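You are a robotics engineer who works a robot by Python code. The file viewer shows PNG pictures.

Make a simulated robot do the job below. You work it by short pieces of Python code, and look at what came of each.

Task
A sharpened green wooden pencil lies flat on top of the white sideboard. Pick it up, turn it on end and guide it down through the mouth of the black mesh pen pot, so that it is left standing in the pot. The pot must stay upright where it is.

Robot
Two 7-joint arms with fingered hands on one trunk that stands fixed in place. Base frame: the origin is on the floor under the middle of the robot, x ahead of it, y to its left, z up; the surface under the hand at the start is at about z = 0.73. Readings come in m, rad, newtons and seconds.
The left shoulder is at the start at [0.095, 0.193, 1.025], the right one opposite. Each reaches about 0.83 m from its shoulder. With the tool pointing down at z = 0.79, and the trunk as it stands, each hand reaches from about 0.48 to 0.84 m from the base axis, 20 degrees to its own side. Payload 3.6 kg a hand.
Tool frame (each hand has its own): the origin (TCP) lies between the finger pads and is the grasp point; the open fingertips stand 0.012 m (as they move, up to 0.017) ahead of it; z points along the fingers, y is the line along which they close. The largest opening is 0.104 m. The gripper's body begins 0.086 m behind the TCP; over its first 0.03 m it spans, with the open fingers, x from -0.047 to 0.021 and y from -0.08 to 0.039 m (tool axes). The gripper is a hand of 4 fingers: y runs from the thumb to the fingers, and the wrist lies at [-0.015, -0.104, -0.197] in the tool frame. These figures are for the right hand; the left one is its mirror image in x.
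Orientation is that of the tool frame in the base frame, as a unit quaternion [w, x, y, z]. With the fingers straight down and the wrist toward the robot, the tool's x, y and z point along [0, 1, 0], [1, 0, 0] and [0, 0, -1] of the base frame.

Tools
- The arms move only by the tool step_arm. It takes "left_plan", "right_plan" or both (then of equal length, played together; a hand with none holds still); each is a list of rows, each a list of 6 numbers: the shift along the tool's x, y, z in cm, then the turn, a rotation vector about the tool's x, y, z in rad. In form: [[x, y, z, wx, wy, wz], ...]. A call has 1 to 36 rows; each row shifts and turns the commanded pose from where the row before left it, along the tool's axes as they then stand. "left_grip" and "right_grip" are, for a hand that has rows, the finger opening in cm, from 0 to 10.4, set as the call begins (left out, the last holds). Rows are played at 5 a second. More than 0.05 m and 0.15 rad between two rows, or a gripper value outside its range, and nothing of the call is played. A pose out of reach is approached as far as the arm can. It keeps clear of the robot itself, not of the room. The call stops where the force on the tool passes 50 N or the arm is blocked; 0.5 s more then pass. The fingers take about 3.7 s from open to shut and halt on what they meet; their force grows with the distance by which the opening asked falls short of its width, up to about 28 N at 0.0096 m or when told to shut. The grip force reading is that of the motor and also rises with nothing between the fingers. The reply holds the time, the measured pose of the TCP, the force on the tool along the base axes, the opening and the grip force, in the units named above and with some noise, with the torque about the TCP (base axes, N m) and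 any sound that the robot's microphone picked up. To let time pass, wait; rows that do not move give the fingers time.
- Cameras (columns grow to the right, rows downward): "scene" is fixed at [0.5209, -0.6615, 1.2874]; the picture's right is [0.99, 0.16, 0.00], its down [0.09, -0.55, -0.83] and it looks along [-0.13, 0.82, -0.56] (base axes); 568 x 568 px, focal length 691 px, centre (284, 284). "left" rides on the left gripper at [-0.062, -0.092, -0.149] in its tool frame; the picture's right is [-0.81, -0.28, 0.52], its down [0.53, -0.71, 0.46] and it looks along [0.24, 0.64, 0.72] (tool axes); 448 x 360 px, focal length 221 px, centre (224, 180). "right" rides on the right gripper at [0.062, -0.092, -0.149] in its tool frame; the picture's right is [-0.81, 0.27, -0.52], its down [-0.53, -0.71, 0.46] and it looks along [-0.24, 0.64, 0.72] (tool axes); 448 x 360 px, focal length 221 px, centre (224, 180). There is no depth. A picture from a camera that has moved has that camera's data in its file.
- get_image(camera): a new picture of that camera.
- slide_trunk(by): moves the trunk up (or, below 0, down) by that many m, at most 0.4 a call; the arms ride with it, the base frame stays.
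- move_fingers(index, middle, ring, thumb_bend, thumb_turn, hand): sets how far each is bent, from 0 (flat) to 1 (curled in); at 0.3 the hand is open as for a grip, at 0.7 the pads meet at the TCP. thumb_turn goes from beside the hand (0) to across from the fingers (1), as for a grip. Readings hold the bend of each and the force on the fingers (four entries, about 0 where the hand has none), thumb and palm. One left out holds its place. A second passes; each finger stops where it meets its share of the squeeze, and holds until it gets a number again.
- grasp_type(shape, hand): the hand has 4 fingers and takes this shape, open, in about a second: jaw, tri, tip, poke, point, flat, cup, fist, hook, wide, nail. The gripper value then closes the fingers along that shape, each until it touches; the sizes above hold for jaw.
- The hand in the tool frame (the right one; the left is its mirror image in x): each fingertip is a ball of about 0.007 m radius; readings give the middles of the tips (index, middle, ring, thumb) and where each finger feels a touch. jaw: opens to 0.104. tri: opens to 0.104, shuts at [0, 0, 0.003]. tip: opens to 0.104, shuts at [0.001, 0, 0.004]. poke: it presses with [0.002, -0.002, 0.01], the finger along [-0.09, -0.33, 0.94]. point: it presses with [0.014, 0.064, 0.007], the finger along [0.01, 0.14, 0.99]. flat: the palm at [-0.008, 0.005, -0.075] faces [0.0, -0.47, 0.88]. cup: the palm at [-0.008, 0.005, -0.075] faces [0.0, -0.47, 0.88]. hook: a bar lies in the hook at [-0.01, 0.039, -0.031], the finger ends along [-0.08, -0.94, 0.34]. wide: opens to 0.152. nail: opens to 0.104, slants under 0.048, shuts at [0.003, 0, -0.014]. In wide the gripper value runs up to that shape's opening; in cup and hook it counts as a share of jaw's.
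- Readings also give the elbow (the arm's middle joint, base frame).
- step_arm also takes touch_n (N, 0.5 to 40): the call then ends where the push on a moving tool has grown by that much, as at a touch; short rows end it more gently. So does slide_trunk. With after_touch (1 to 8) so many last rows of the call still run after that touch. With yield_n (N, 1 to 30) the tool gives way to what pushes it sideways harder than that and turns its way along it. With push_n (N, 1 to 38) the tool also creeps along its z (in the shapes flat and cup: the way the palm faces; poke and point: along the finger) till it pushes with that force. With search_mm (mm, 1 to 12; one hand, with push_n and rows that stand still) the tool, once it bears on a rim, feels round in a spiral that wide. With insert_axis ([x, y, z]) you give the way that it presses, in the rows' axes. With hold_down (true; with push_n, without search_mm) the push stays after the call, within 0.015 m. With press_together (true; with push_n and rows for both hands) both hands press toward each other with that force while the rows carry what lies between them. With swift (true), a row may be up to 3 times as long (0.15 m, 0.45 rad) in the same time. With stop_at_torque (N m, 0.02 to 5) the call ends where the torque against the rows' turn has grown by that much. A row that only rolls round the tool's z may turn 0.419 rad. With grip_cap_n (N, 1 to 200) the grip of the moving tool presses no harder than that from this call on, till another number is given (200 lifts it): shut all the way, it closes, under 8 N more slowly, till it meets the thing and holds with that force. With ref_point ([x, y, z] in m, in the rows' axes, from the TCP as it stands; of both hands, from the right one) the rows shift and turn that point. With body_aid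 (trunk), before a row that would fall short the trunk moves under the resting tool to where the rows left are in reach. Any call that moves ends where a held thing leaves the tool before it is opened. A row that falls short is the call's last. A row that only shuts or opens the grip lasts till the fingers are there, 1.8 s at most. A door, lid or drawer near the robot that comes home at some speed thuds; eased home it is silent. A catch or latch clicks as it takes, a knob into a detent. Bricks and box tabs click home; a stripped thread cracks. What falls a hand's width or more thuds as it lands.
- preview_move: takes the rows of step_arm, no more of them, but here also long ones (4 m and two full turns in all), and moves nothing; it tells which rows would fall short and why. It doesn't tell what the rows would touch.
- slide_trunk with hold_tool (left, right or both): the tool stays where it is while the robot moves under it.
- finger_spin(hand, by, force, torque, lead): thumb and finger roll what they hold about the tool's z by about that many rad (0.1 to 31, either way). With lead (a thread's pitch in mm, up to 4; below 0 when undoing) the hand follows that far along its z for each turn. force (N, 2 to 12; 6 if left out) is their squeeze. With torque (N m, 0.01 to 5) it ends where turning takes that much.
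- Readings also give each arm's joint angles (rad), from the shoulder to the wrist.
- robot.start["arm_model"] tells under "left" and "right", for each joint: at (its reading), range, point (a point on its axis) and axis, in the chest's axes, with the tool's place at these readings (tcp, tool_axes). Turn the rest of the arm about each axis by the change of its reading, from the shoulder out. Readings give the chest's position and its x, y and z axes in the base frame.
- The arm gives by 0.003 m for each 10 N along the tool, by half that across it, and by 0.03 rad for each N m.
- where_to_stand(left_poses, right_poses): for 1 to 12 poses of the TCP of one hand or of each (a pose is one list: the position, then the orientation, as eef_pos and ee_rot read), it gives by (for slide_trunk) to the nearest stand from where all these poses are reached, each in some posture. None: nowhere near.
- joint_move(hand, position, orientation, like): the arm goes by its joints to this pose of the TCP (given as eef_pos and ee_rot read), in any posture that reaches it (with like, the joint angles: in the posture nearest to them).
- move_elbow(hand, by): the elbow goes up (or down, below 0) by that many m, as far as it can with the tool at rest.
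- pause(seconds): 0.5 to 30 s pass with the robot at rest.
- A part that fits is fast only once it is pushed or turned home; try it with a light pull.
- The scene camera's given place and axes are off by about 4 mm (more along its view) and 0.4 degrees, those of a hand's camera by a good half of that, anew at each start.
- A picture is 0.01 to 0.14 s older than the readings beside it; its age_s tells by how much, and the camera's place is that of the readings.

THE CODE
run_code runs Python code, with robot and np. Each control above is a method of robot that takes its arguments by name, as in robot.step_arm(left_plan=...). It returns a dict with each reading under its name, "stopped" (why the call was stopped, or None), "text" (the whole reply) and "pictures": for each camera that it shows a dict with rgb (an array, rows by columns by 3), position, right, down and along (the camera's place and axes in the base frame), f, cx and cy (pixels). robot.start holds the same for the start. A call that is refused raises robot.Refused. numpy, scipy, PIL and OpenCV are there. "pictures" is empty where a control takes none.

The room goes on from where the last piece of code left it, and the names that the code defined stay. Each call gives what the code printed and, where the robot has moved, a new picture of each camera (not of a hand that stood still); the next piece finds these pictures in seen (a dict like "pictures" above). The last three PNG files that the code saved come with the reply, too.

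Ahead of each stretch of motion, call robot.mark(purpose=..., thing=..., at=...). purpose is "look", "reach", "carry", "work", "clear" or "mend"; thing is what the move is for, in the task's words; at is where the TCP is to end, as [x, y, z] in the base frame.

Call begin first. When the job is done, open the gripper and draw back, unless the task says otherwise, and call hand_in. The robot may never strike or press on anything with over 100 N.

Request:
begin()

```text
The code runs in /workdir/runs/start0.
time_s: 0.0
left_eef_pos: [0.4753, 0.2249, 1.008]
left_ee_rot: [-0.001, 0.707, 0.707, -0.001]
left_contact_force: [-0.1, -0.2, -0.2]
left_wrist_torque: [-0.02, -0.02, 0.01]
left_opening: 0.1036
left_grasp_force: 0.1
left_shape: jaw
left_bend: [0.3, 0.3, 0.3, 0.3, 0.97]
left_finger forces: [0.0, 0.0, 0.0, 0.1, 0.0, 0.0]
left_fingertips: [[-0.0059, 0.0583, 0.0021], [0.0111, 0.0586, 0.0045], [0.0284, 0.0596, -0.0006], [0.0004, -0.0595, 0.0026]]
left_joint angles: [2.026, 0.97, -0.642, 2.169, 1.304, -1.962, 0.937]
left_elbow: [0.2861, 0.4406, 1.0154]
right_eef_pos: [0.5069, -0.2187, 0.9407]
right_ee_rot: [0.0, 0.707, 0.707, -0.001]
right_contact_force: [-0.3, 0.7, -0.5]
right_wrist_torque: [-0.02, -0.03, 0.02]
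right_opening: 0.1037
right_grasp_force: 0.1
right_shape: jaw
right_bend: [0.3, 0.3, 0.3, 0.3, 0.97]
right_finger forces: [0.0, 0.0, 0.1, 0.1, 0.0, 0.0]
right_fingertips: [[0.006, 0.0588, 0.0028], [-0.0109, 0.0592, 0.0036], [-0.028, 0.0592, 0.0], [-0.0003, -0.0591, 0.0029]]
right_joint angles: [1.789, 0.942, -0.632, 2.182, -2.042, 1.847, -2.251]
right_elbow: [0.2855, -0.4352, 0.9676]
trunk travel left (down, up): [-0.253, 0.283]
chest position: [0.0796, 0.0009, 1.037]
chest axes: [[0.8028, -0.0002, -0.5962], [0.0002, 1.0, 0.0], [0.5962, -0.0001, 0.8028]]
at 0 s; pictures: scene, right, left
```

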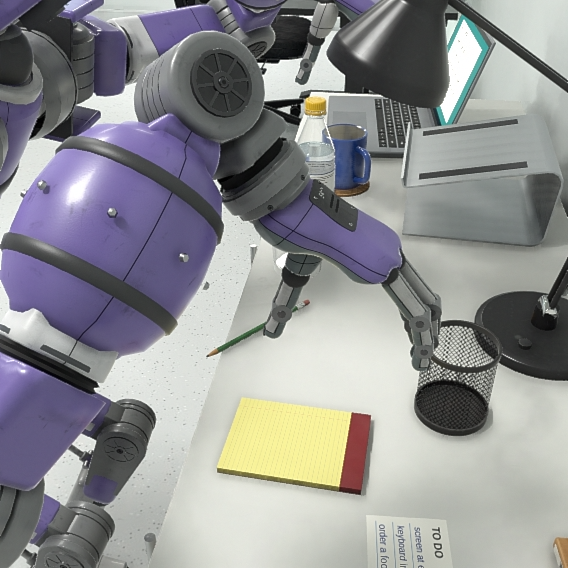

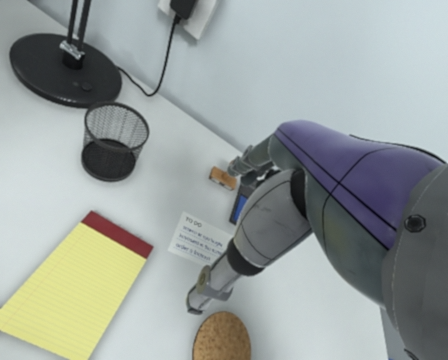

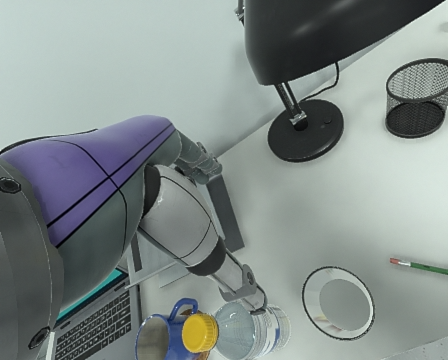

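```python
from PIL import Image
import json
S=robot.start
print(S.keys())
for k,p in S['pictures'].items():
    print(k,{a:(np.round(b,4).tolist() if a!='rgb' and not isinstance(b,str) else None) for a,b in p.items()})
print(json.dumps(S['arm_model'],default=lambda o:np.asarray(o).tolist()))
def crop(p,box,s,name):
    im=Image.fromarray(np.asarray(p['rgb']).astype(np.uint8)).crop(box)
    im=im.resize((im.width*s,im.height*s),Image.BICUBIC); im.save(name)
P0=S['pictures']
crop(P0['scene'],(190,230,350,390),6,'a.png')
crop(P0['scene'],(390,290,550,450),6,'b.png')
crop(P0['left'],(0,0,448,360),2,'c.png')
```

```text
dict_keys(['stopped', 'text', 'time_s', 'left_eef_pos', 'left_ee_rot', 'left_contact_force', 'left_wrist_torque', 'left_opening', 'left_grasp_force', 'left_shape', 'left_bend', 'left_finger forces', 'left_fingertips', 'left_joint angles', 'left_elbow', 'right_eef_pos', 'right_ee_rot', 'right_contact_force', 'right_wrist_torque', 'right_opening', 'right_grasp_force', 'right_shape', 'right_bend', 'right_finger forces', 'right_fingertips', 'right_joint angles', 'right_elbow', 'trunk travel left (down, up)', 'chest position', 'chest axes', 'pictures', 'arm_model'])
scene {'position': [0.5209, -0.6615, 1.2874], 'right': [0.9877, 0.1565, 0.0], 'down': [0.0878, -0.5541, -0.8278], 'along': [-0.1295, 0.8176, -0.561], 'f': 690.6, 'cx': 284.0, 'cy': 284.0, 'age_s': 0.039, 'rgb': None}
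right {'position': [0.4158, -0.1554, 1.0895], 'right': [0.2747, -0.8108, 0.5168], 'down': [-0.7145, -0.5318, -0.4547], 'along': [0.6435, -0.2442, -0.7255], 'f': 220.9, 'cx': 224.0, 'cy': 180.0, 'age_s': 0.031, 'rgb': None}
left {'position': [0.3844, 0.1631, 1.1582], 'right': [-0.2751, -0.8098, -0.5182], 'down': [-0.7137, 0.5331, -0.4544], 'along': [0.6443, 0.2448, -0.7246], 'f': 220.9, 'cx': 224.0, 'cy': 180.0, 'age_s': 0.016, 'rgb': None}
{"left": {"at": [2.02668, 0.97023, -0.64298, 2.17014, 1.30341, -1.96123, 0.93777], "range": [[-1.15192, 2.96706], [-0.40143, 2.56563], [-2.56563, 2.56563], [0.03491, 2.51327], [-2.86234, 2.86234], [-2.00713, 2.00713], [-3.00197, 3.00197]], "point": [[0.02, 0.1246, 0.0], [0.02, 0.1926, 0.0], [0.0675, 0.2698, 0.0233], [0.181, 0.4401, 0.1049], [0.1753, 0.3857, 0.1846], [0.1341, 0.2398, 0.3086], [0.1869, 0.2398, 0.293]], "axis": [[0.0, -1.0, 0.0], [-0.4403, 0.0, 0.8979], [-0.5074, -0.825, -0.2488], [0.8568, -0.4523, -0.2476], [0.2105, 0.7452, -0.6328], [-0.2277, -0.5921, -0.773], [-0.9593, 0.0001, 0.2825]], "slides": [false, false, false, false, false, false, false], "tcp": [0.3355, 0.2247, 0.2125], "tool_axes": [[0.0, 1.0, -0.0006], [0.8029, 0.0004, 0.5961], [0.5961, -0.0005, -0.8029]]}, "right": {"at": [1.78914, 0.94335, -0.63146, 2.18149, -2.04256, 1.84603, -2.25095], "range": [[-1.15192, 2.96706], [-0.40143, 2.56563], [-2.56563, 2.56563], [0.03491, 2.51327], [-2.86234, 2.86234], [-2.00713, 2.00713], [-3.00197, 3.00197]], "point": [[0.02, -0.1246, 0.0], [0.02, -0.1926, 0.0], [0.0737, -0.2684, 0.0119], [0.2073, -0.4351, 0.0657], [0.2176, -0.3796, 0.1442], [0.2001, -0.2331, 0.273], [0.2528, -0.2331, 0.2574]], "axis": [[0.0, -1.0, 0.0], [0.2167, 0.0, -0.9762], [0.5732, -0.8095, 0.1272], [-0.7657, -0.4739, 0.4348], [-0.0898, 0.7482, 0.6574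], [-0.2192, 0.629, -0.7459], [0.9594, -0.0003, -0.2822]], "slides": [false, false, false, false, false, false, false], "tcp": [0.4015, -0.2182, 0.1769], "tool_axes": [[0.0003, 1.0, 0.0], [0.8027, -0.0002, 0.5964], [0.5964, -0.0001, -0.8027]]}}
at 0 s; pictures: a.png, b.png, c.png
```

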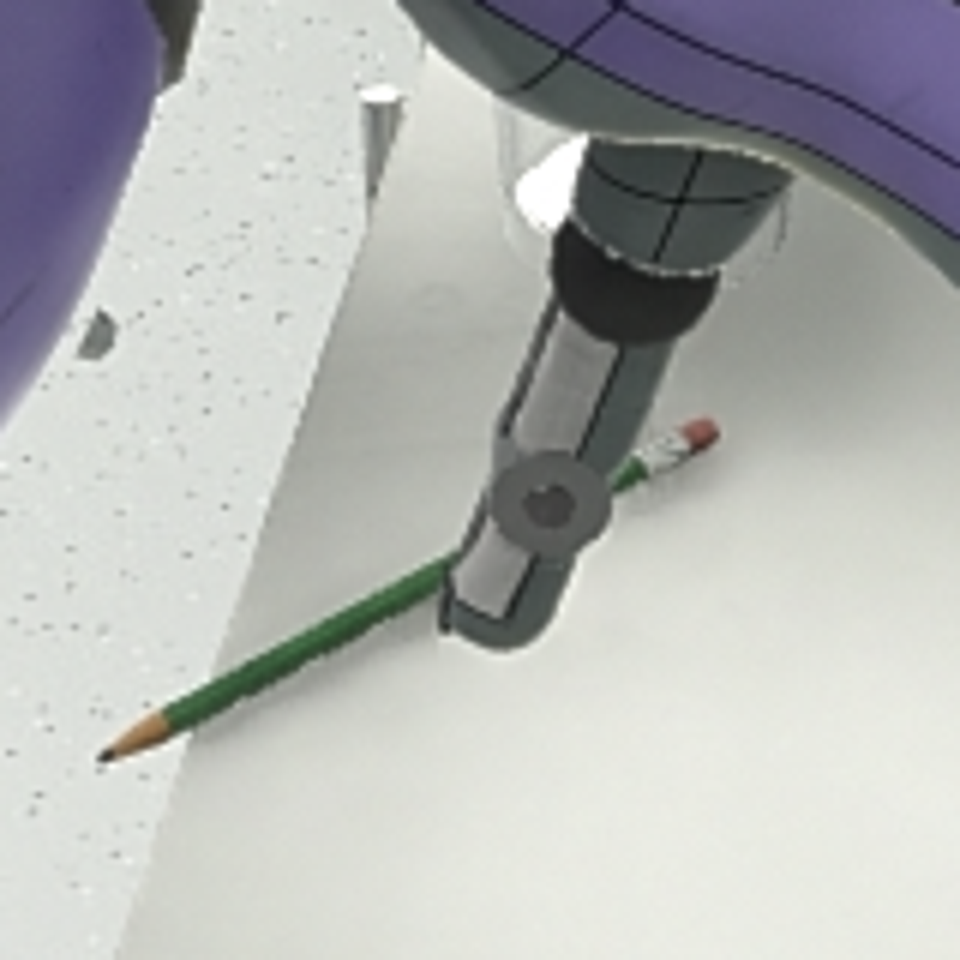

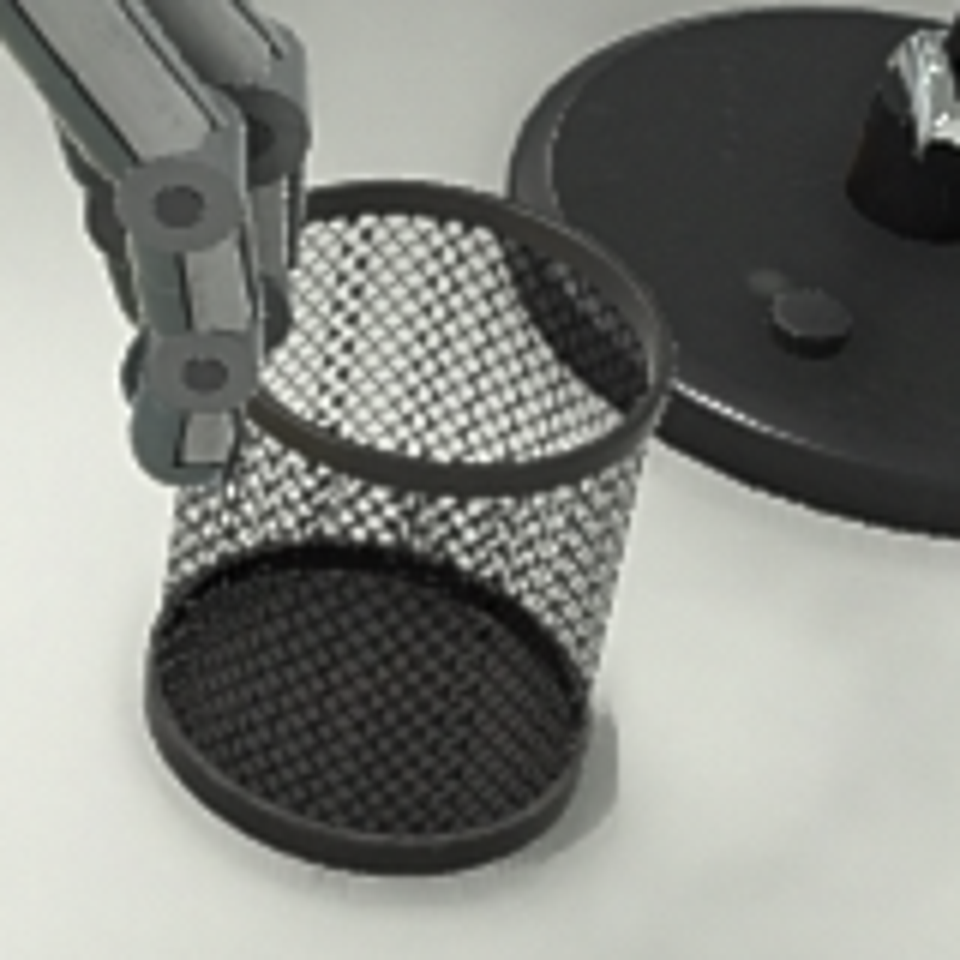

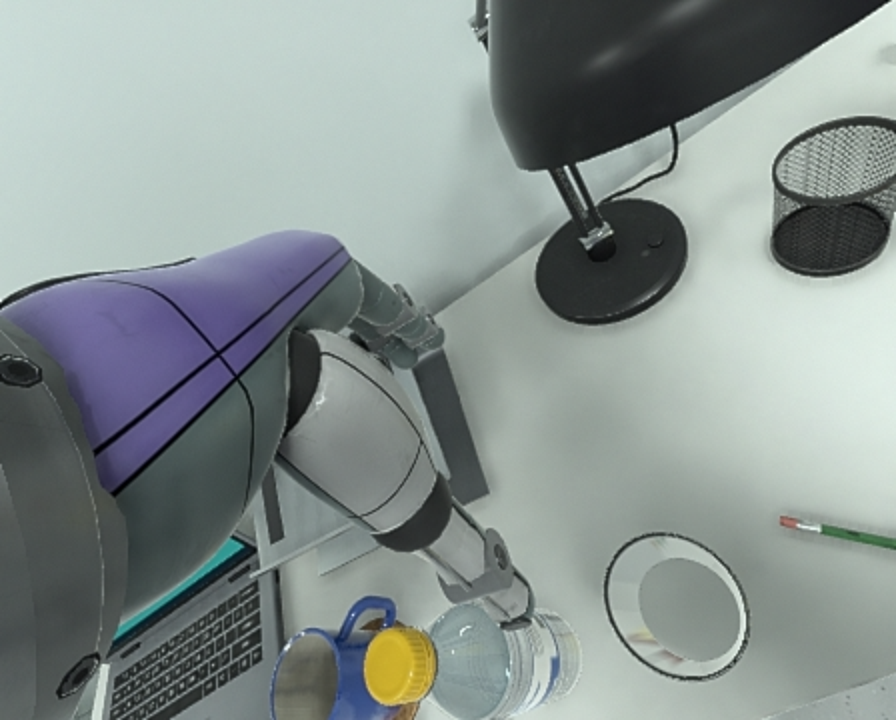

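```python
from scipy.spatial.transform import Rotation as R
from scipy.optimize import least_squares
np.set_printoptions(precision=4,suppress=True)
def ray(p,u,v):
    d=np.array(p['along'])+np.array(p['right'])*(u-p['cx'])/p['f']+np.array(p['down'])*(v-p['cy'])/p['f']
    return np.array(p['position']),d/np.linalg.norm(d)
def onz(p,u,v,z):
    o,d=ray(p,u,v); return o+d*(z-o[2])/d[2]
def proj(p,X):
    d=np.asarray(X)-np.array(p['position'])
    z=d@np.array(p['along'])
    return np.stack([p['cx']+p['f']*(d@np.array(p['right']))/z,p['cy']+p['f']*(d@np.array(p['down']))/z],-1)
def tri(*obs):
    A=np.zeros((3,3));b=np.zeros(3)
    for p,u,v in obs:
        o,d=ray(p,u,v);M=np.eye(3)-np.outer(d,d);A+=M;b+=M@o
    X=np.linalg.solve(A,b)
    return X,[np.round(proj(p,X)-[u,v],1) for p,u,v in obs]
sc,lc,rc=P0['scene'],P0['left'],P0['right']
print('eraser',tri((sc,190+718/6,230+428/6),(lc,390.5,260.5)))
for z in (0.725,0.734,0.74):
    a=onz(sc,190+718/6,230+428/6,z);b=onz(sc,190+97/6,230+760/6,z);print(z,a,b,np.linalg.norm(a-b))
crop(lc,(368,40,448,150),8,'a.png')
crop(rc,(60,70,170,190),8,'b.png')
crop(lc,(290,240,448,350),6,'c.png')
```

```text
eraser (array([0.4388, 0.1061, 0.7367]), [array([ 2.8, -0.3]), array([2.4, 2.2])])
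0.725 [0.4333 0.121  0.725 ] [ 0.3199 -0.0179  0.725 ] 0.1793520607257318
0.734 [0.4347 0.1085 0.734 ] [ 0.3232 -0.0282  0.734 ] 0.17648191750643663
0.74 [0.4357 0.1002 0.74  ] [ 0.3253 -0.0351  0.74  ] 0.1745684886935733
at 0 s; pictures: a.png, b.png, c.png
```

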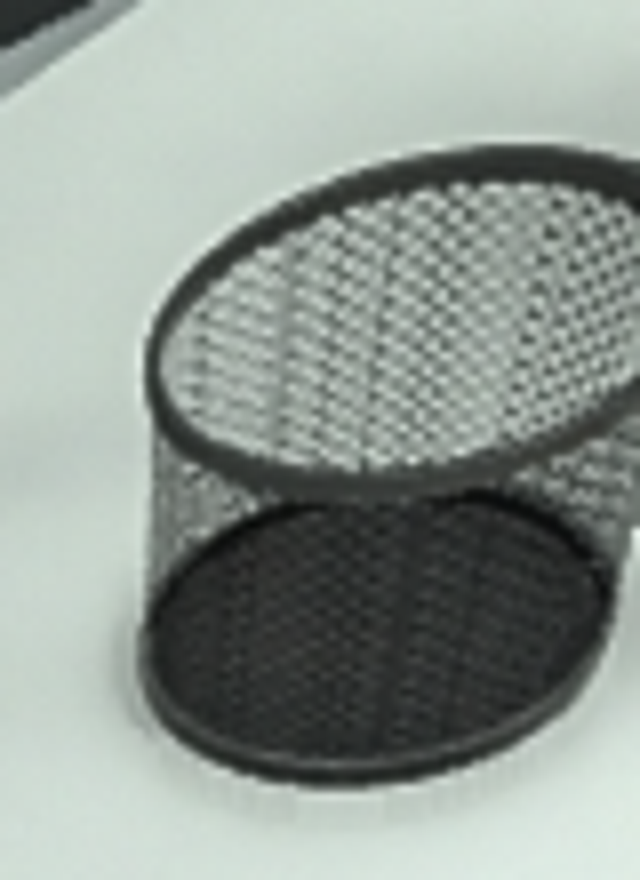

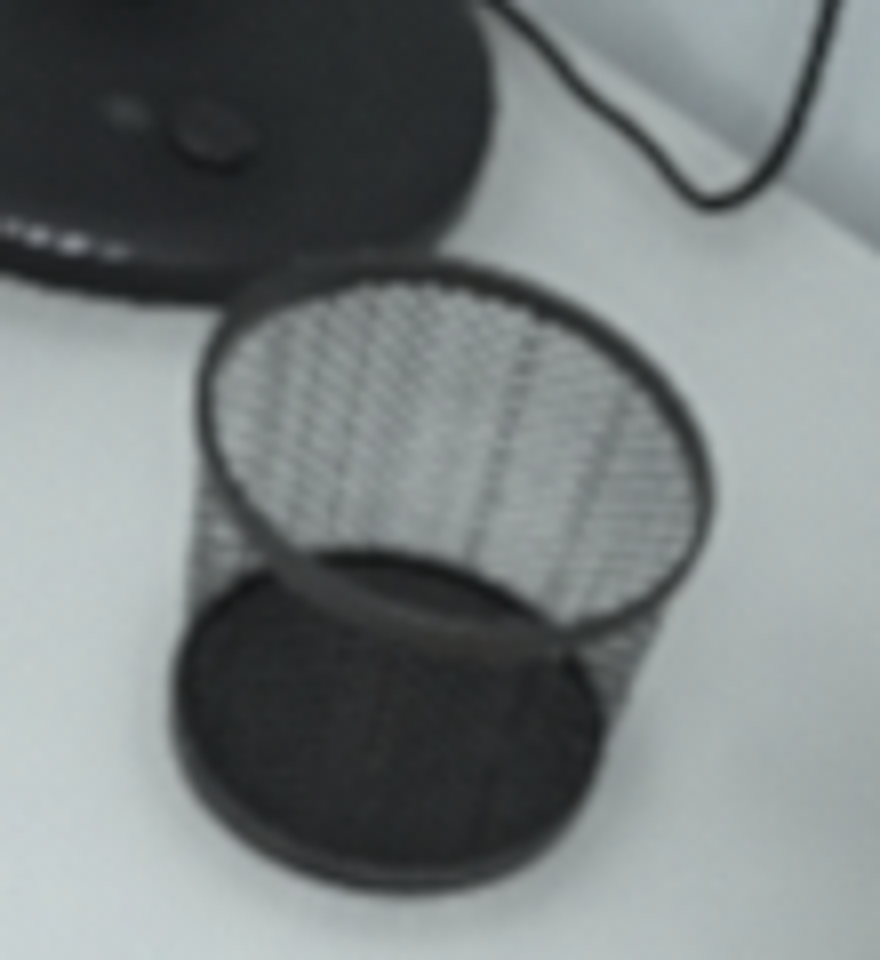

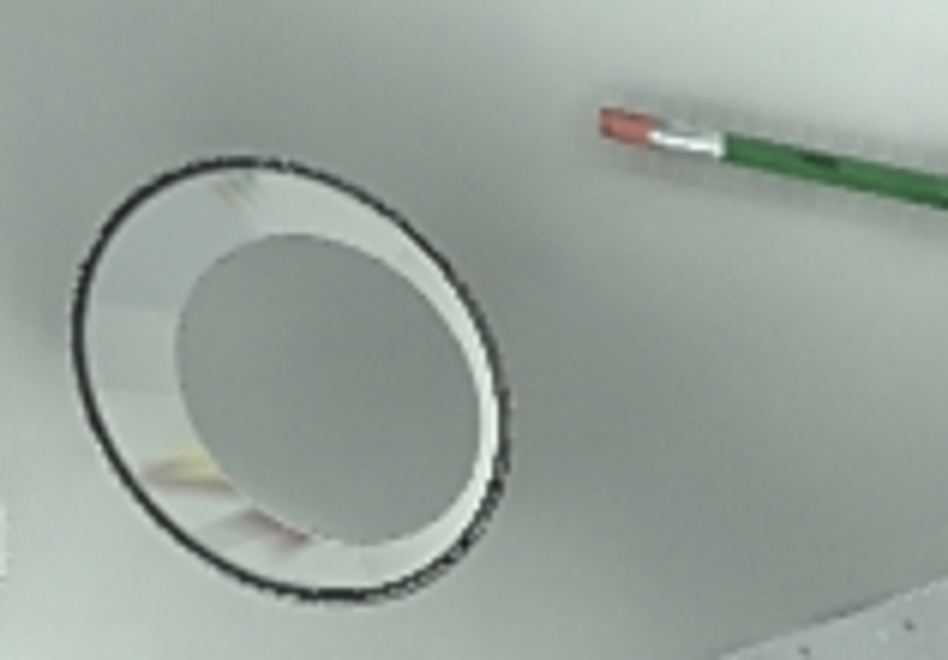

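```python
from PIL import ImageDraw
rimS=[(390+x/6,290+y/6) for x,y in [(320,188),(400,183),(480,195),(560,226),(630,285),(666,360),(640,420),(570,460),(480,470),(400,460),(320,432),(270,400)]]
rimL=[(368+x/8,40+y/8) for x,y in [(150,365),(190,280),(270,215),(400,162),(520,148),(620,162),(620,395),(520,450),(370,480),(250,468),(180,425)]]
rimR=[(60+x/8,70+y/8) for x,y in [(203,410),(240,310),(400,255),(520,283),(640,372),(707,490),(670,585),(560,635),(450,630),(330,580),(240,495)]]
th=np.linspace(0,2*np.pi,1441)
def circ(c,r): return np.c_[c[0]+r*np.cos(th),c[1]+r*np.sin(th),np.full_like(th,c[2])]
def res(x,obs):
    out=[]
    for p,pts in obs:
        q=proj(p,circ(x[:3],x[3]))
        for t in pts: out.append(np.min(np.linalg.norm(q-t,axis=1)))
    return np.array(out)
for name,obs in [('all',[(sc,rimS),(lc,rimL),(rc,rimR)]),('LR',[(lc,rimL),(rc,rimR)]),('SR',[(sc,rimS),(rc,rimR)])]:
    f=least_squares(res,[0.61,-0.07,0.83,0.04],args=(obs,),diff_step=1e-4,x_scale=0.01);print(name,f.x,np.abs(f.fun).mean())
print('pot bottom',tri((sc,390+368/6,290+697/6),(lc,368+380/8,40+625/8),(rc,60+390/8,70+715/8)))
print('lamp button',tri((sc,390+810/6,290+313/6),(lc,327.5,121),(rc,60+215/8,70+128/8)))
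print('pad corners')
print(tri((sc,371.5,414.5),(rc,92.5,210.5)),tri((sc,362,490),(rc,153.5,247)))
print('edge',onz(sc,190+120/6,230+955/6,0.73),onz(sc,190+370/6,230+225/6,0.73),onz(lc,290+940/6,240+580/6,.73))
print('bottle cap',tri((sc,315.5,101),(lc,198,333)))
for z in(0.73,0.78,0.83,.86):print('glass',onz(lc,290+290/6,240+380/6,z),onz(lc,290+330/6,240+390/6,z),onz(lc,290+505/6,240+430/6,z))
print('glass base scene',onz(sc,297,266,.73))
crop(sc,(260,0,568,260),3,'a.png')
crop(rc,(0,0,448,360),2,'b.png')
```

```text
all [ 0.6214 -0.0761  0.8324  0.0391] 1.9683562389877356
LR [ 0.623  -0.0744  0.8348  0.0395] 0.9126956836894948
SR [ 0.6201 -0.0752  0.8309  0.0385] 1.5878963218385664
pot bottom (array([ 0.6204, -0.0752,  0.7442]), [array([ 2.9, -2.6]), array([0.7, 1.6]), array([1.2, 1.2])])
lamp button (array([0.712 , 0.0318, 0.7611]), [array([ 4.2, -1.8]), array([1.6, 0.6]), array([-1.3,  0.7])])
pad corners
(array([ 0.5329, -0.1046,  0.7442]), [array([ 2.6, -1.1]), array([-0.6,  2.2])]) (array([ 0.5287, -0.206 ,  0.7396]), [array([ 2.4, -0.7]), array([-0.4,  1.6])])
edge [ 0.3408 -0.0803  0.73  ] [0.3377 0.1866 0.73  ] [0.3464 0.1103 0.73  ]
bottle cap (array([0.4182, 0.3138, 0.9468]), [array([ 3.8, -1.4]), array([3.3, 5.8])])
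glass [0.4199 0.2055 0.73  ] [0.4148 0.1979 0.73  ] [0.3945 0.1669 0.73  ]
glass [0.4158 0.2005 0.78  ] [0.4112 0.1938 0.78  ] [0.3933 0.1665 0.78  ]
glass [0.4116 0.1956 0.83  ] [0.4077 0.1898 0.83  ] [0.3922 0.166  0.83  ]
glass [0.4091 0.1926 0.86  ] [0.4055 0.1873 0.86  ] [0.3915 0.1658 0.86  ]
glass base scene [0.4039 0.2013 0.73  ]
at 0 s; pictures: a.png, b.png
```

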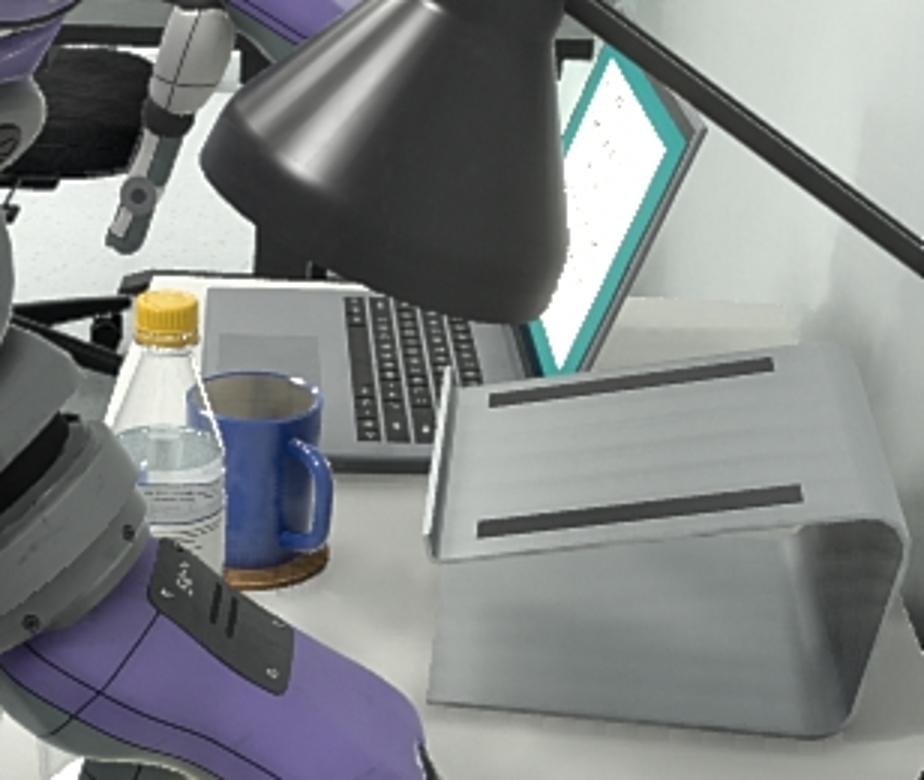

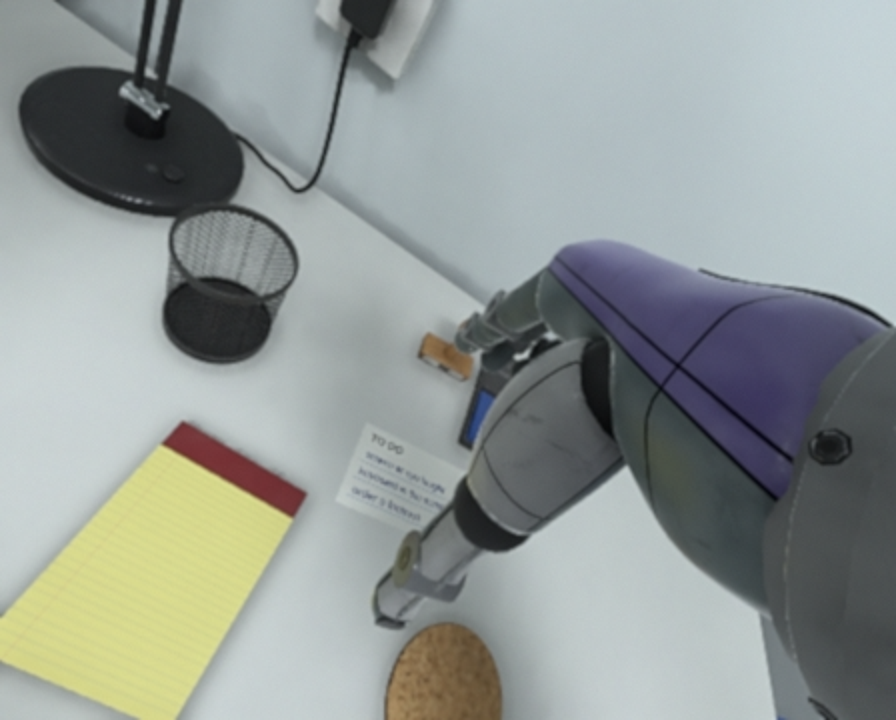

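```python
import cv2
from scipy.spatial import ConvexHull
silS=[(260+x/3,y/3) for x,y in [(355,5),(290,55),(230,100),(202,160),(225,200),(290,250),(370,290),(450,315),(520,322),(553,295),(568,240),(562,150),(557,60)]]
silL=[(x/2,y/2) for x,y in [(490,5),(489,60),(492,105),(505,145),(525,169),(560,167),(620,146),(700,112),(780,70),(850,27),(888,2)]]
t=np.linspace(0,2*np.pi,90,endpoint=False)
def shade(x):
    c=x[:3];n=np.array([x[3],x[4],1.]);n/=np.linalg.norm(n);r,h,k=x[5:8]
    a=np.cross(n,[0,1,0]);a/=np.linalg.norm(a);b=np.cross(n,a)
    ring=np.outer(np.cos(t),a)+np.outer(np.sin(t),b)
    return np.vstack([c+r*ring,c+n*h+r*ring,c+n*(h+0.08)+(r-0.08*k)*ring])
def rs(x):
    X=shade(x);o=[]
    for p,s in((sc,silS),(lc,silL)):
        H=ConvexHull(proj(p,X)).equations
        o+=list((np.array(s)@H[:,:2].T+H[:,2]).max(1))
    return np.array(o)
f=least_squares(rs,[0.54,0.02,1.08,0.3,0,0.065,0.02,0.5],x_scale=[.01,.01,.01,.1,.1,.01,.01,.1]);print(f.x,np.abs(f.fun).mean())
SH=shade(f.x);print(SH.min(0),SH.max(0))
# lamp arm
for u,v in [(450,3),(520,55),(567,88),(567,265)]:
    o,d=ray(sc,u,v);print([o+d*(y-o[1])/d[1] for y in (0.03,0.07,0.1)])
print('lamp foot',tri((sc,546,308),(lc,298,118),(rc,72,50)))
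```

```text
[ 0.5135  0.0818  1.0641  0.4598 -0.1093  0.0664  0.0179  0.6795] 2.121249430033647
[0.4531 0.014  1.0358] [0.5812 0.1478 1.1577]
[array([0.5671, 0.03  , 1.144 ]), array([0.5698, 0.07  , 1.1357]), array([0.5718, 0.1   , 1.1294])]
[array([0.6382, 0.03  , 1.0996]), array([0.645 , 0.07  , 1.0887]), array([0.6501, 0.1   , 1.0806])]
[array([0.6875, 0.03  , 1.0704]), array([0.6971, 0.07  , 1.0578]), array([0.7044, 0.1   , 1.0484])]
[array([0.7312, 0.03  , 0.8725]), array([0.7434, 0.07  , 0.8485]), array([0.7525, 0.1   , 0.8305])]
lamp foot (array([0.7396, 0.0771, 0.7861]), [array([ 5.3, -3.9]), array([2.2, 1.7]), array([-0.4,  1. ])])
at 0 s; pictures: none, as the robot has not moved
```

```python
def Rm(q): return R.from_quat([q[1],q[2],q[3],q[0]]).as_matrix()
def Q(M):
    q=R.from_matrix(M).as_quat();return [q[3],q[0],q[1],q[2]]
def pose(p,M): return [float(v) for v in list(p)+Q(M)]
E=np.array([0.438,0.107,0.734]);T=np.array([0.326,-0.029,0.734]);u=(E-T)/np.linalg.norm(E-T)
def down(x): 
    z=np.array([0,0,-1.]);return np.c_[x,np.cross(z,x),z]
def row(p0,M0,p1,M1):
    return [float(v) for v in list(M0.T@(np.array(p1)-p0)*100)+list(R.from_matrix(M0.T@M1).as_rotvec())]
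for hand in('right','left'):
  for sg in(1,-1):
    for s in (0.055,0.12):
        G=T+u*s
        try:
            r=robot.where_to_stand(**{hand+'_poses':[pose(G-[0,0,0.012],down(sg*u)),pose(G+[0,0,0.06],down(sg*u))]})
            print(hand,sg,s,r['text'])
        except robot.Refused as e: print(hand,sg,s,'ref',e)
def side(az,up=1):
    z=np.array([np.cos(az),np.sin(az),0]);x=np.array([0,0,up*1.]);return np.c_[x,np.cross(z,x),z]
for up in(1,-1):
  for az in(-30,0,30,60,90):
    M=side(np.radians(az),up)
    r=robot.where_to_stand(right_poses=[pose([0.622,-0.075,0.98],M),pose([0.622,-0.075,0.86],M)])
    print(up,az,np.array([0.622,-0.075,0.86])+M@[-0.015,-0.104,-0.197],r['text'])
```

```text
right 1 0.055 by: 0.0
right 1 0.12 by: 0.0
right -1 0.055 by: 0.0
right -1 0.12 by: 0.0
left 1 0.055 by: 0.1
left 1 0.12 by: 0.0
left -1 0.055 by: 0.0
left -1 0.12 by: 0.0
1 -30 [0.5034 0.1136 0.845 ] by: -0.2
1 0 [0.425 0.029 0.845] by: 0.0
1 30 [ 0.3994 -0.0834  0.845 ] by: 0.0
1 60 [ 0.4334 -0.1936  0.845 ] by: 0.0
1 90 [ 0.518 -0.272  0.845] by: 0.0
-1 -30 [ 0.3994 -0.0666  0.875 ] by: 0.0
-1 0 [ 0.425 -0.179  0.875] by: 0.0
-1 30 [ 0.5034 -0.2636  0.875 ] by: 0.0
-1 60 [ 0.6136 -0.2976  0.875 ] by: -0.2
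-1 90 [ 0.726 -0.272  0.875] by: None
at 0 s; pictures: scene
```

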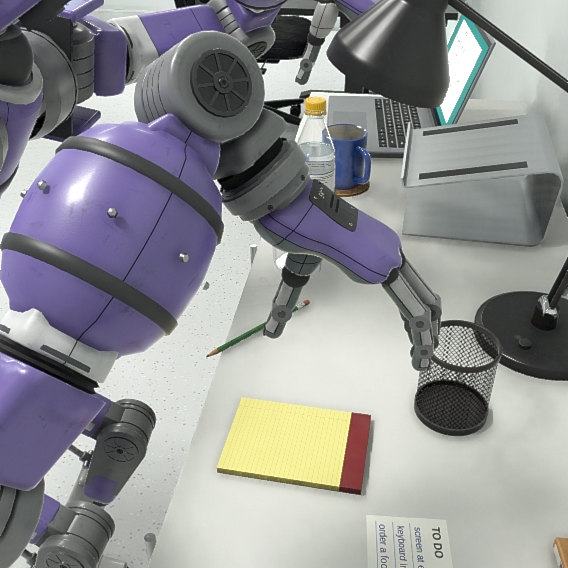

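```python
def cur(r,h='right'): return np.array(r[h+'_eef_pos']),Rm(r[h+'_ee_rot'])
def chain(p,M,wps):
    rows=[]
    for p1,M1 in wps: rows.append(row(p,M,p1,M1));p,M=np.array(p1),M1
    return rows
p0,M0=cur(S)
for sg,s,up in((1,0.12,1),(-1,0.055,1)):
  for az in (30,60):
    G=T+u*s;Mg=down(sg*u);Ms=side(np.radians(az),up)
    wps=[(G+[0,0,0.07],Mg),(G-[0,0,0.01],Mg),(G+[0,0,0.08],Mg),([0.622,-0.075,0.98],Ms),([0.622,-0.075,0.86],Ms)]
    r=robot.preview_move(right_plan=chain(p0,M0,wps));print(sg,az,r['text'])
print(r.keys())
AM=S['arm_model']
def fk(q,h='right',rd=S):
    m=AM[h];Rc=np.array(rd['chest axes']).T;pc=np.array(rd['chest position'])
    Rr=np.eye(3);tt=np.zeros(3);pts=[]
    for i in range(7):
        P=np.array(m['point'][i]);a=np.array(m['axis'][i]);pts.append(Rr@P+tt)
        Ri=R.from_rotvec(a/np.linalg.norm(a)*(q[i]-m['at'][i])).as_matrix()
        tt=tt+Rr@(P-Ri@P);Rr=Rr@Ri
    return pc+Rc@(Rr@np.array(m['tcp'])+tt),Rc@Rr@np.array(m['tool_axes']).T,pc+np.array(pts)@Rc.T
print(fk(S['right_joint angles']));print(fk(S['left_joint angles'],'left'))
```

```text
1 30 right hand would fall short: row 5 (row 5: joint 3, 5 at its end (1 is at the shoulder); short by 0.109 m and 0.0 rad; another posture of the arm reaches the last pose; with body_aid the robot looks for a place from which the rows are in reach)
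right fingertips at the last pose, as now bent (base frame): [[0.654, -0.123, 0.866], [0.655, -0.123, 0.849], [0.652, -0.125, 0.832], [0.595, -0.022, 0.86]]
1 60 every row is in reach
right fingertips at the last pose, as now bent (base frame): [[0.674, -0.101, 0.866], [0.676, -0.1, 0.849], [0.674, -0.104, 0.832], [0.572, -0.043, 0.86]]
-1 30 right hand would fall short: row 1, 2, 3, 4, 5 (row 1: joint 7 at its end (1 is at the shoulder); short by 0.174 m and 1.431 rad; another posture of the arm reaches the last pose; with body_aid the robot looks for a place from which the rows are in reach)
right fingertips at the last pose, as now bent (base frame): [[0.654, -0.123, 0.866], [0.655, -0.123, 0.849], [0.652, -0.125, 0.832], [0.595, -0.022, 0.86]]
-1 60 right hand would fall short: row 1, 2, 3, 4 (row 1: joint 7 at its end (1 is at the shoulder); short by 0.174 m and 1.431 rad; another posture of the arm reaches the last pose; with body_aid the robot looks for a place from which the rows are in reach)
right fingertips at the last pose, as now bent (base frame): [[0.674, -0.101, 0.866], [0.676, -0.1, 0.849], [0.674, -0.104, 0.832], [0.572, -0.043, 0.86]]
dict_keys(['stopped', 'text', 'right hand would fall short', 'right fingertips at the last pose, as now bent (base frame)', 'pictures'])
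(array([ 0.507 , -0.2168,  0.9393]), array([[-0.0012,  1.    , -0.0011],
       [ 1.    ,  0.0013, -0.0005],
       [-0.0006, -0.0011, -1.    ]]), array([[ 0.0956, -0.1237,  1.0251],
       [ 0.0956, -0.1917,  1.0251],
       [ 0.1459, -0.2674,  1.0026],
       [ 0.2854, -0.434 ,  0.966 ],
       [ 0.3404, -0.3784,  1.0228],
       [ 0.403 , -0.2318,  1.1367],
       [ 0.4359, -0.2318,  1.0927]]))
(array([0.4757, 0.2257, 1.0075]), array([[-0.0002,  1.    , -0.0014],
       [ 1.    ,  0.0002, -0.0009],
       [-0.0008, -0.0014, -1.    ]]), array([[0.0957, 0.1255, 1.0251],
       [0.0957, 0.1935, 1.0251],
       [0.1477, 0.2707, 1.0154],
       [0.2876, 0.4409, 1.0132],
       [0.3306, 0.3866, 1.0806],
       [0.3715, 0.2409, 1.2049],
       [0.4046, 0.2409, 1.1608]]))
at 0 s; pictures: scene
```

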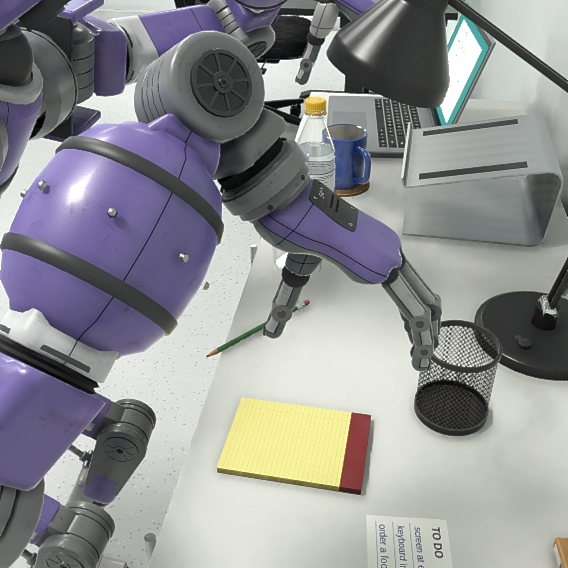

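```python
rng=np.array(AM['right']['range'])
def ik(p,M,q0,ez=None,rd=S):
    def f(q):
        pp,MM,pts=fk(q,'right',rd)
        e=list((pp-p)*10)+list(R.from_matrix(M.T@MM).as_rotvec()*2)+list((q-q0)*0.002)
        if ez is not None:e.append((pts[3,2]-ez)*0.3)
        return e
    r=least_squares(f,np.clip(q0,rng[:,0]+1e-3,rng[:,1]-1e-3),bounds=(rng[:,0],rng[:,1]))
    return r.x,np.linalg.norm(r.fun[:6])
def interp(p0,M0,p1,M1,n):
    rv=R.from_matrix(M0.T@M1).as_rotvec()
    return [(np.array(p0)+(np.array(p1)-p0)*k/n,M0@R.from_rotvec(rv*k/n).as_matrix()) for k in range(1,n+1)]
G=T+u*0.12;Mg=down(u)
for az in (45,60,75,90):
  print('az',az)
  Ms=side(np.radians(az))
  wps=[(G+[0,0,0.07],Mg),(G-[0,0,0.01],Mg),(G+[0,0,0.08],Mg),([0.622,-0.075,0.98],Ms),([0.622,-0.075,0.86],Ms)]
  q=np.array(S['right_joint angles']);p,M=p0,M0
  for i,(p1,M1) in enumerate(wps):
    for pp,MM in interp(p,M,p1,M1,8): q,e=ik(pp,MM,q)
    p,M=np.array(p1),M1
    if i>=3 or az==45:
      pts=fk(q)[2];print(i,np.round(q,2),round(e,3),'elbow',pts[3],'w',pts[5],pts[6])
      if i in(1,4):
        for ez in(0.7,0.8,0.9,1.0):
            q2,e=ik(p,M,q,ez);pts=fk(q2)[2];print('     ',ez,np.round(q2,2),round(e,3),pts[3],pts[4],pts[5])
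  print(robot.preview_move(right_plan=chain(p0,M0,wps))['text'].split('\n')[0])
```

```text
az 45
0 [ 2.28 -0.03 -1.7   1.98 -1.85  2.01 -0.49] 0.0 elbow [ 0.406  -0.1523  1.0423] w [0.3122 0.1186 1.0012] [0.3377 0.0975 0.9573]
1 [ 2.15 -0.06 -1.87  1.92 -2.01  1.9  -0.45] 0.0 elbow [ 0.4043 -0.1449  0.9983] w [0.3122 0.1186 0.9212] [0.3377 0.0975 0.8773]
      0.7 [ 2.04 -0.03 -1.79  1.92 -2.11  2.01 -0.51] 0.004 [ 0.4012 -0.1535  0.9669] [ 0.3906 -0.0593  0.9477] [0.3124 0.1183 0.9211]
      0.8 [ 2.04 -0.03 -1.79  1.92 -2.11  2.01 -0.51] 0.002 [ 0.4012 -0.1533  0.9671] [ 0.3906 -0.0591  0.9479] [0.3124 0.1184 0.9211]
      0.9 [ 2.04 -0.03 -1.79  1.92 -2.1   2.01 -0.51] 0.001 [ 0.4012 -0.1531  0.9674] [ 0.3906 -0.059   0.9481] [0.3123 0.1185 0.9212]
      1.0 [ 2.16 -0.06 -1.87  1.92 -2.    1.9  -0.45] 0.0 [ 0.4044 -0.1444  1.    ] [ 0.3929 -0.0526  0.9718] [0.3122 0.1186 0.9212]
2 [ 2.31 -0.03 -1.69  1.98 -1.81  2.   -0.49] 0.0 elbow [ 0.4051 -0.1522  1.0544] w [0.3122 0.1186 1.0112] [0.3377 0.0975 0.9673]
3 [ 2.97  0.29 -2.57  2.22 -2.86  1.37  0.92] 0.399 elbow [ 0.3331 -0.2648  1.2161] w [ 0.3993 -0.093   0.9926] [ 0.454  -0.0942  0.9873]
4 [ 2.64  0.16 -2.57  2.08 -2.86  1.58  0.99] 0.633 elbow [ 0.3886 -0.2249  1.1313] w [ 0.3968 -0.0641  0.8907] [ 0.4508 -0.0702  0.8825]
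      0.7 [ 2.63  0.16 -2.57  2.08 -2.86  1.58  0.99] 0.633 [ 0.3888 -0.2245  1.1307] [ 0.411  -0.1706  1.0536] [ 0.3968 -0.0638  0.89  ]
      0.8 [ 2.63  0.16 -2.57  2.08 -2.86  1.58  0.99] 0.633 [ 0.3888 -0.2246  1.1308] [ 0.4109 -0.1707  1.0537] [ 0.3968 -0.0638  0.8902]
      0.9 [ 2.63  0.16 -2.57  2.08 -2.86  1.58  0.99] 0.633 [ 0.3887 -0.2247  1.131 ] [ 0.4109 -0.1708  1.0538] [ 0.3968 -0.0639  0.8903]
      1.0 [ 2.64  0.16 -2.57  2.08 -2.86  1.58  0.99] 0.633 [ 0.3886 -0.2248  1.1311] [ 0.4109 -0.1708  1.054 ] [ 0.3968 -0.064   0.8905]
right hand would fall short: row 4, 5 (row 4: joint 1, 5 at its end (1 is at the shoulder); short by 0.073 m and 0.367 rad; another posture of the arm reaches the last pose; with body_aid the robot looks for a place from which the rows are in reach)
az 60
3 [ 1.17  0.6  -0.45  2.13 -2.86  0.74 -1.04] 0.0 elbow [ 0.2519 -0.3582  0.8105] w [ 0.433  -0.1936  0.9651] [ 0.4836 -0.1721  0.9651]
4 [ 0.86  0.43 -0.34  1.96 -2.86  0.43 -1.35] 0.0 elbow [ 0.1865 -0.3125  0.7506] w [ 0.433  -0.1936  0.8451] [ 0.4836 -0.1721  0.8451]
      0.7 [ 0.79  0.01 -0.    1.96 -2.45  0.66 -2.13] 0.0 [ 0.1714 -0.1961  0.721 ] [ 0.2654 -0.1955  0.7438] [ 0.433  -0.1936  0.8451]
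      0.8 [ 0.86  0.43 -0.34  1.96 -2.86  0.43 -1.35] 0.001 [ 0.1866 -0.3128  0.7508] [ 0.2764 -0.28    0.7653] [ 0.4331 -0.1937  0.8452]
      0.9 [ 0.86  0.43 -0.34  1.96 -2.86  0.43 -1.34] 0.003 [ 0.1868 -0.3134  0.7511] [ 0.2766 -0.2804  0.7656] [ 0.4332 -0.1939  0.8452]
      1.0 [ 0.87  0.43 -0.34  1.96 -2.86  0.43 -1.34] 0.004 [ 0.187  -0.314   0.7514] [ 0.2768 -0.2809  0.7659] [ 0.4333 -0.1941  0.8453]
every row is in reach
az 75
3 [ 1.65  1.   -1.06  1.96 -2.86  0.25 -0.56] 0.0 elbow [ 0.2645 -0.4401  0.9356] w [ 0.4701 -0.2385  0.9652] [ 0.5134 -0.2046  0.9651]
4 [ 1.21  0.83 -0.82  1.8  -2.86  0.07 -0.89] 0.0 elbow [ 0.2353 -0.4078  0.8462] w [ 0.4701 -0.2385  0.8452] [ 0.5134 -0.2046  0.8451]
      0.7 [ 0.9   0.04  0.11  1.8  -2.01  0.89 -2.48] 0.0 [ 0.2052 -0.2088  0.732 ] [ 0.2994 -0.2197  0.7509] [ 0.4701 -0.2385  0.845 ]
      0.8 [ 1.04  0.67 -0.51  1.8  -1.93  0.25 -1.98] 0.0 [ 0.2178 -0.3732  0.8007] [ 0.3086 -0.3402  0.8012] [ 0.4702 -0.2385  0.8451]
      0.9 [ 1.21  0.83 -0.82  1.8  -2.86  0.07 -0.89] 0.001 [ 0.2354 -0.4079  0.8464] [ 0.3215 -0.3656  0.8348] [ 0.4702 -0.2386  0.8453]
      1.0 [ 1.22  0.83 -0.82  1.8  -2.86  0.07 -0.88] 0.003 [ 0.2356 -0.4082  0.8469] [ 0.3217 -0.3659  0.8352] [ 0.4703 -0.2387  0.8454]
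every row is in reach
az 90
3 [ 2.29  0.99 -1.86  1.73 -2.27 -0.3  -0.89] 0.0 elbow [ 0.2896 -0.4378  1.0316] w [ 0.5176 -0.2722  0.9652] [ 0.5507 -0.2283  0.9651]
4 [ 1.96  0.91 -1.8   1.57 -2.23 -0.47 -1.13] 0.0 elbow [ 0.301  -0.4211  0.9666] w [ 0.5176 -0.2722  0.8451] [ 0.5507 -0.2283  0.8451]
      0.7 [ 1.62  0.91 -1.31  1.57 -2.86 -0.34 -0.66] 0.004 [ 0.2784 -0.4204  0.9132] [ 0.365  -0.3884  0.8845] [ 0.5174 -0.272   0.8447]
      0.8 [ 1.63  0.91 -1.31  1.57 -2.86 -0.34 -0.66] 0.002 [ 0.2785 -0.4204  0.9135] [ 0.3651 -0.3885  0.8848] [ 0.5175 -0.2721  0.8449]
      0.9 [ 1.63  0.91 -1.31  1.57 -2.86 -0.34 -0.66] 0.0 [ 0.2786 -0.4205  0.9138] [ 0.3652 -0.3886  0.8851] [ 0.5176 -0.2722  0.8451]
      1.0 [ 2.16  0.86 -2.1   1.57 -1.97 -0.59 -1.27] 0.0 [ 0.3168 -0.4122  0.9997] [ 0.3939 -0.3824  0.9496] [ 0.5176 -0.2722  0.8451]
every row is in reach
at 0 s; pictures: scene
```

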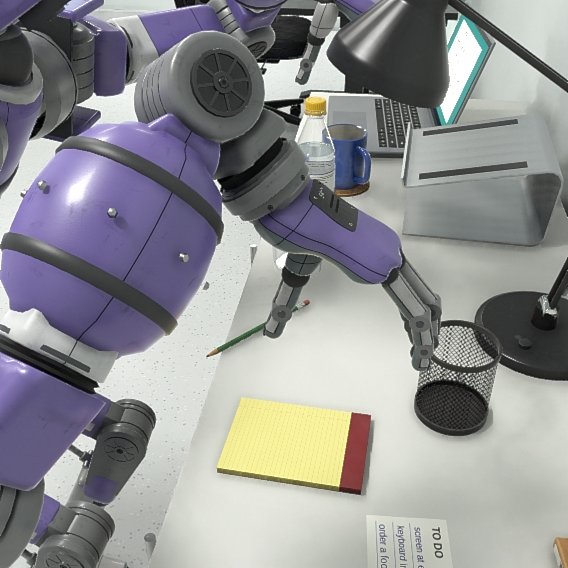

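```python
outer=[(290+x/6,240+y/6) for x,y in [(77,330),(88,260),(130,200),(190,168),(250,162),(330,185),(400,228),(460,295),(495,365),(504,430),(490,505),(445,565),(390,592),(330,597),(250,578),(180,530),(120,460),(88,395)]]
inner=[(290+x/6,240+y/6) for x,y in [(176,350),(190,285),(230,245),(285,232),(350,250),(410,292),(460,355),(479,425),(465,490),(420,533),(360,547),(290,530),(230,485),(190,420)]]
def fitc(p,pts,z):
    X=np.array([onz(p,a,b,z) for a,b in pts])[:,:2]
    s=np.linalg.lstsq(np.c_[2*X,np.ones(len(X))],(X**2).sum(1),rcond=None)[0]
    r=np.sqrt(s[2]+s[:2]@s[:2]);return s[:2],round(r,4),round(np.std(np.linalg.norm(X-s[:2],axis=1)),5)
for z in(0.735,0.745):print('base',z,fitc(lc,inner,z))
for z in(0.80,0.82,0.84,0.86,0.88):print('rim',z,fitc(lc,outer,z),proj(sc,[0.41,0.193,z]))
print(proj(sc,lc['position']),proj(sc,rc['position']),proj(lc,rc['position']))
crop(sc,(240,150,370,290),7,'a.png')
crop(sc,(190,0,370,120),5,'b.png')
crop(rc,(190,140,300,240),8,'c.png')
print(onz(rc,222,178,.735),onz(rc,238,215,.735),onz(rc,222,345,.735),onz(rc,200,238,.73))
```

```text
base 0.735 (array([0.4169, 0.1994]), np.float64(0.0342), np.float64(0.00069))
base 0.745 (array([0.4162, 0.1986]), np.float64(0.0334), np.float64(0.00067))
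rim 0.8 (array([0.418 , 0.1999]), np.float64(0.0415), np.float64(0.00064)) [300.9377 228.1701]
rim 0.82 (array([0.4161, 0.1978]), np.float64(0.0392), np.float64(0.0006)) [301.1326 215.8036]
rim 0.84 (array([0.4143, 0.1958]), np.float64(0.0369), np.float64(0.00057)) [301.332  203.1492]
rim 0.86 (array([0.4124, 0.1937]), np.float64(0.0345), np.float64(0.00053)) [301.5361 190.1967]
rim 0.88 (array([0.4105, 0.1917]), np.float64(0.0322), np.float64(0.0005)) [301.7451 176.9356]
[278.7857 -43.0205] [252.4436 122.5972] [-7684.1004  4648.8005]
[ 0.7319 -0.2687  0.735 ] [ 0.6697 -0.3315  0.735 ] [ 0.4514 -0.3655  0.735 ] [ 0.5858 -0.2734  0.73  ]
at 0 s; pictures: a.png, b.png, c.png
```

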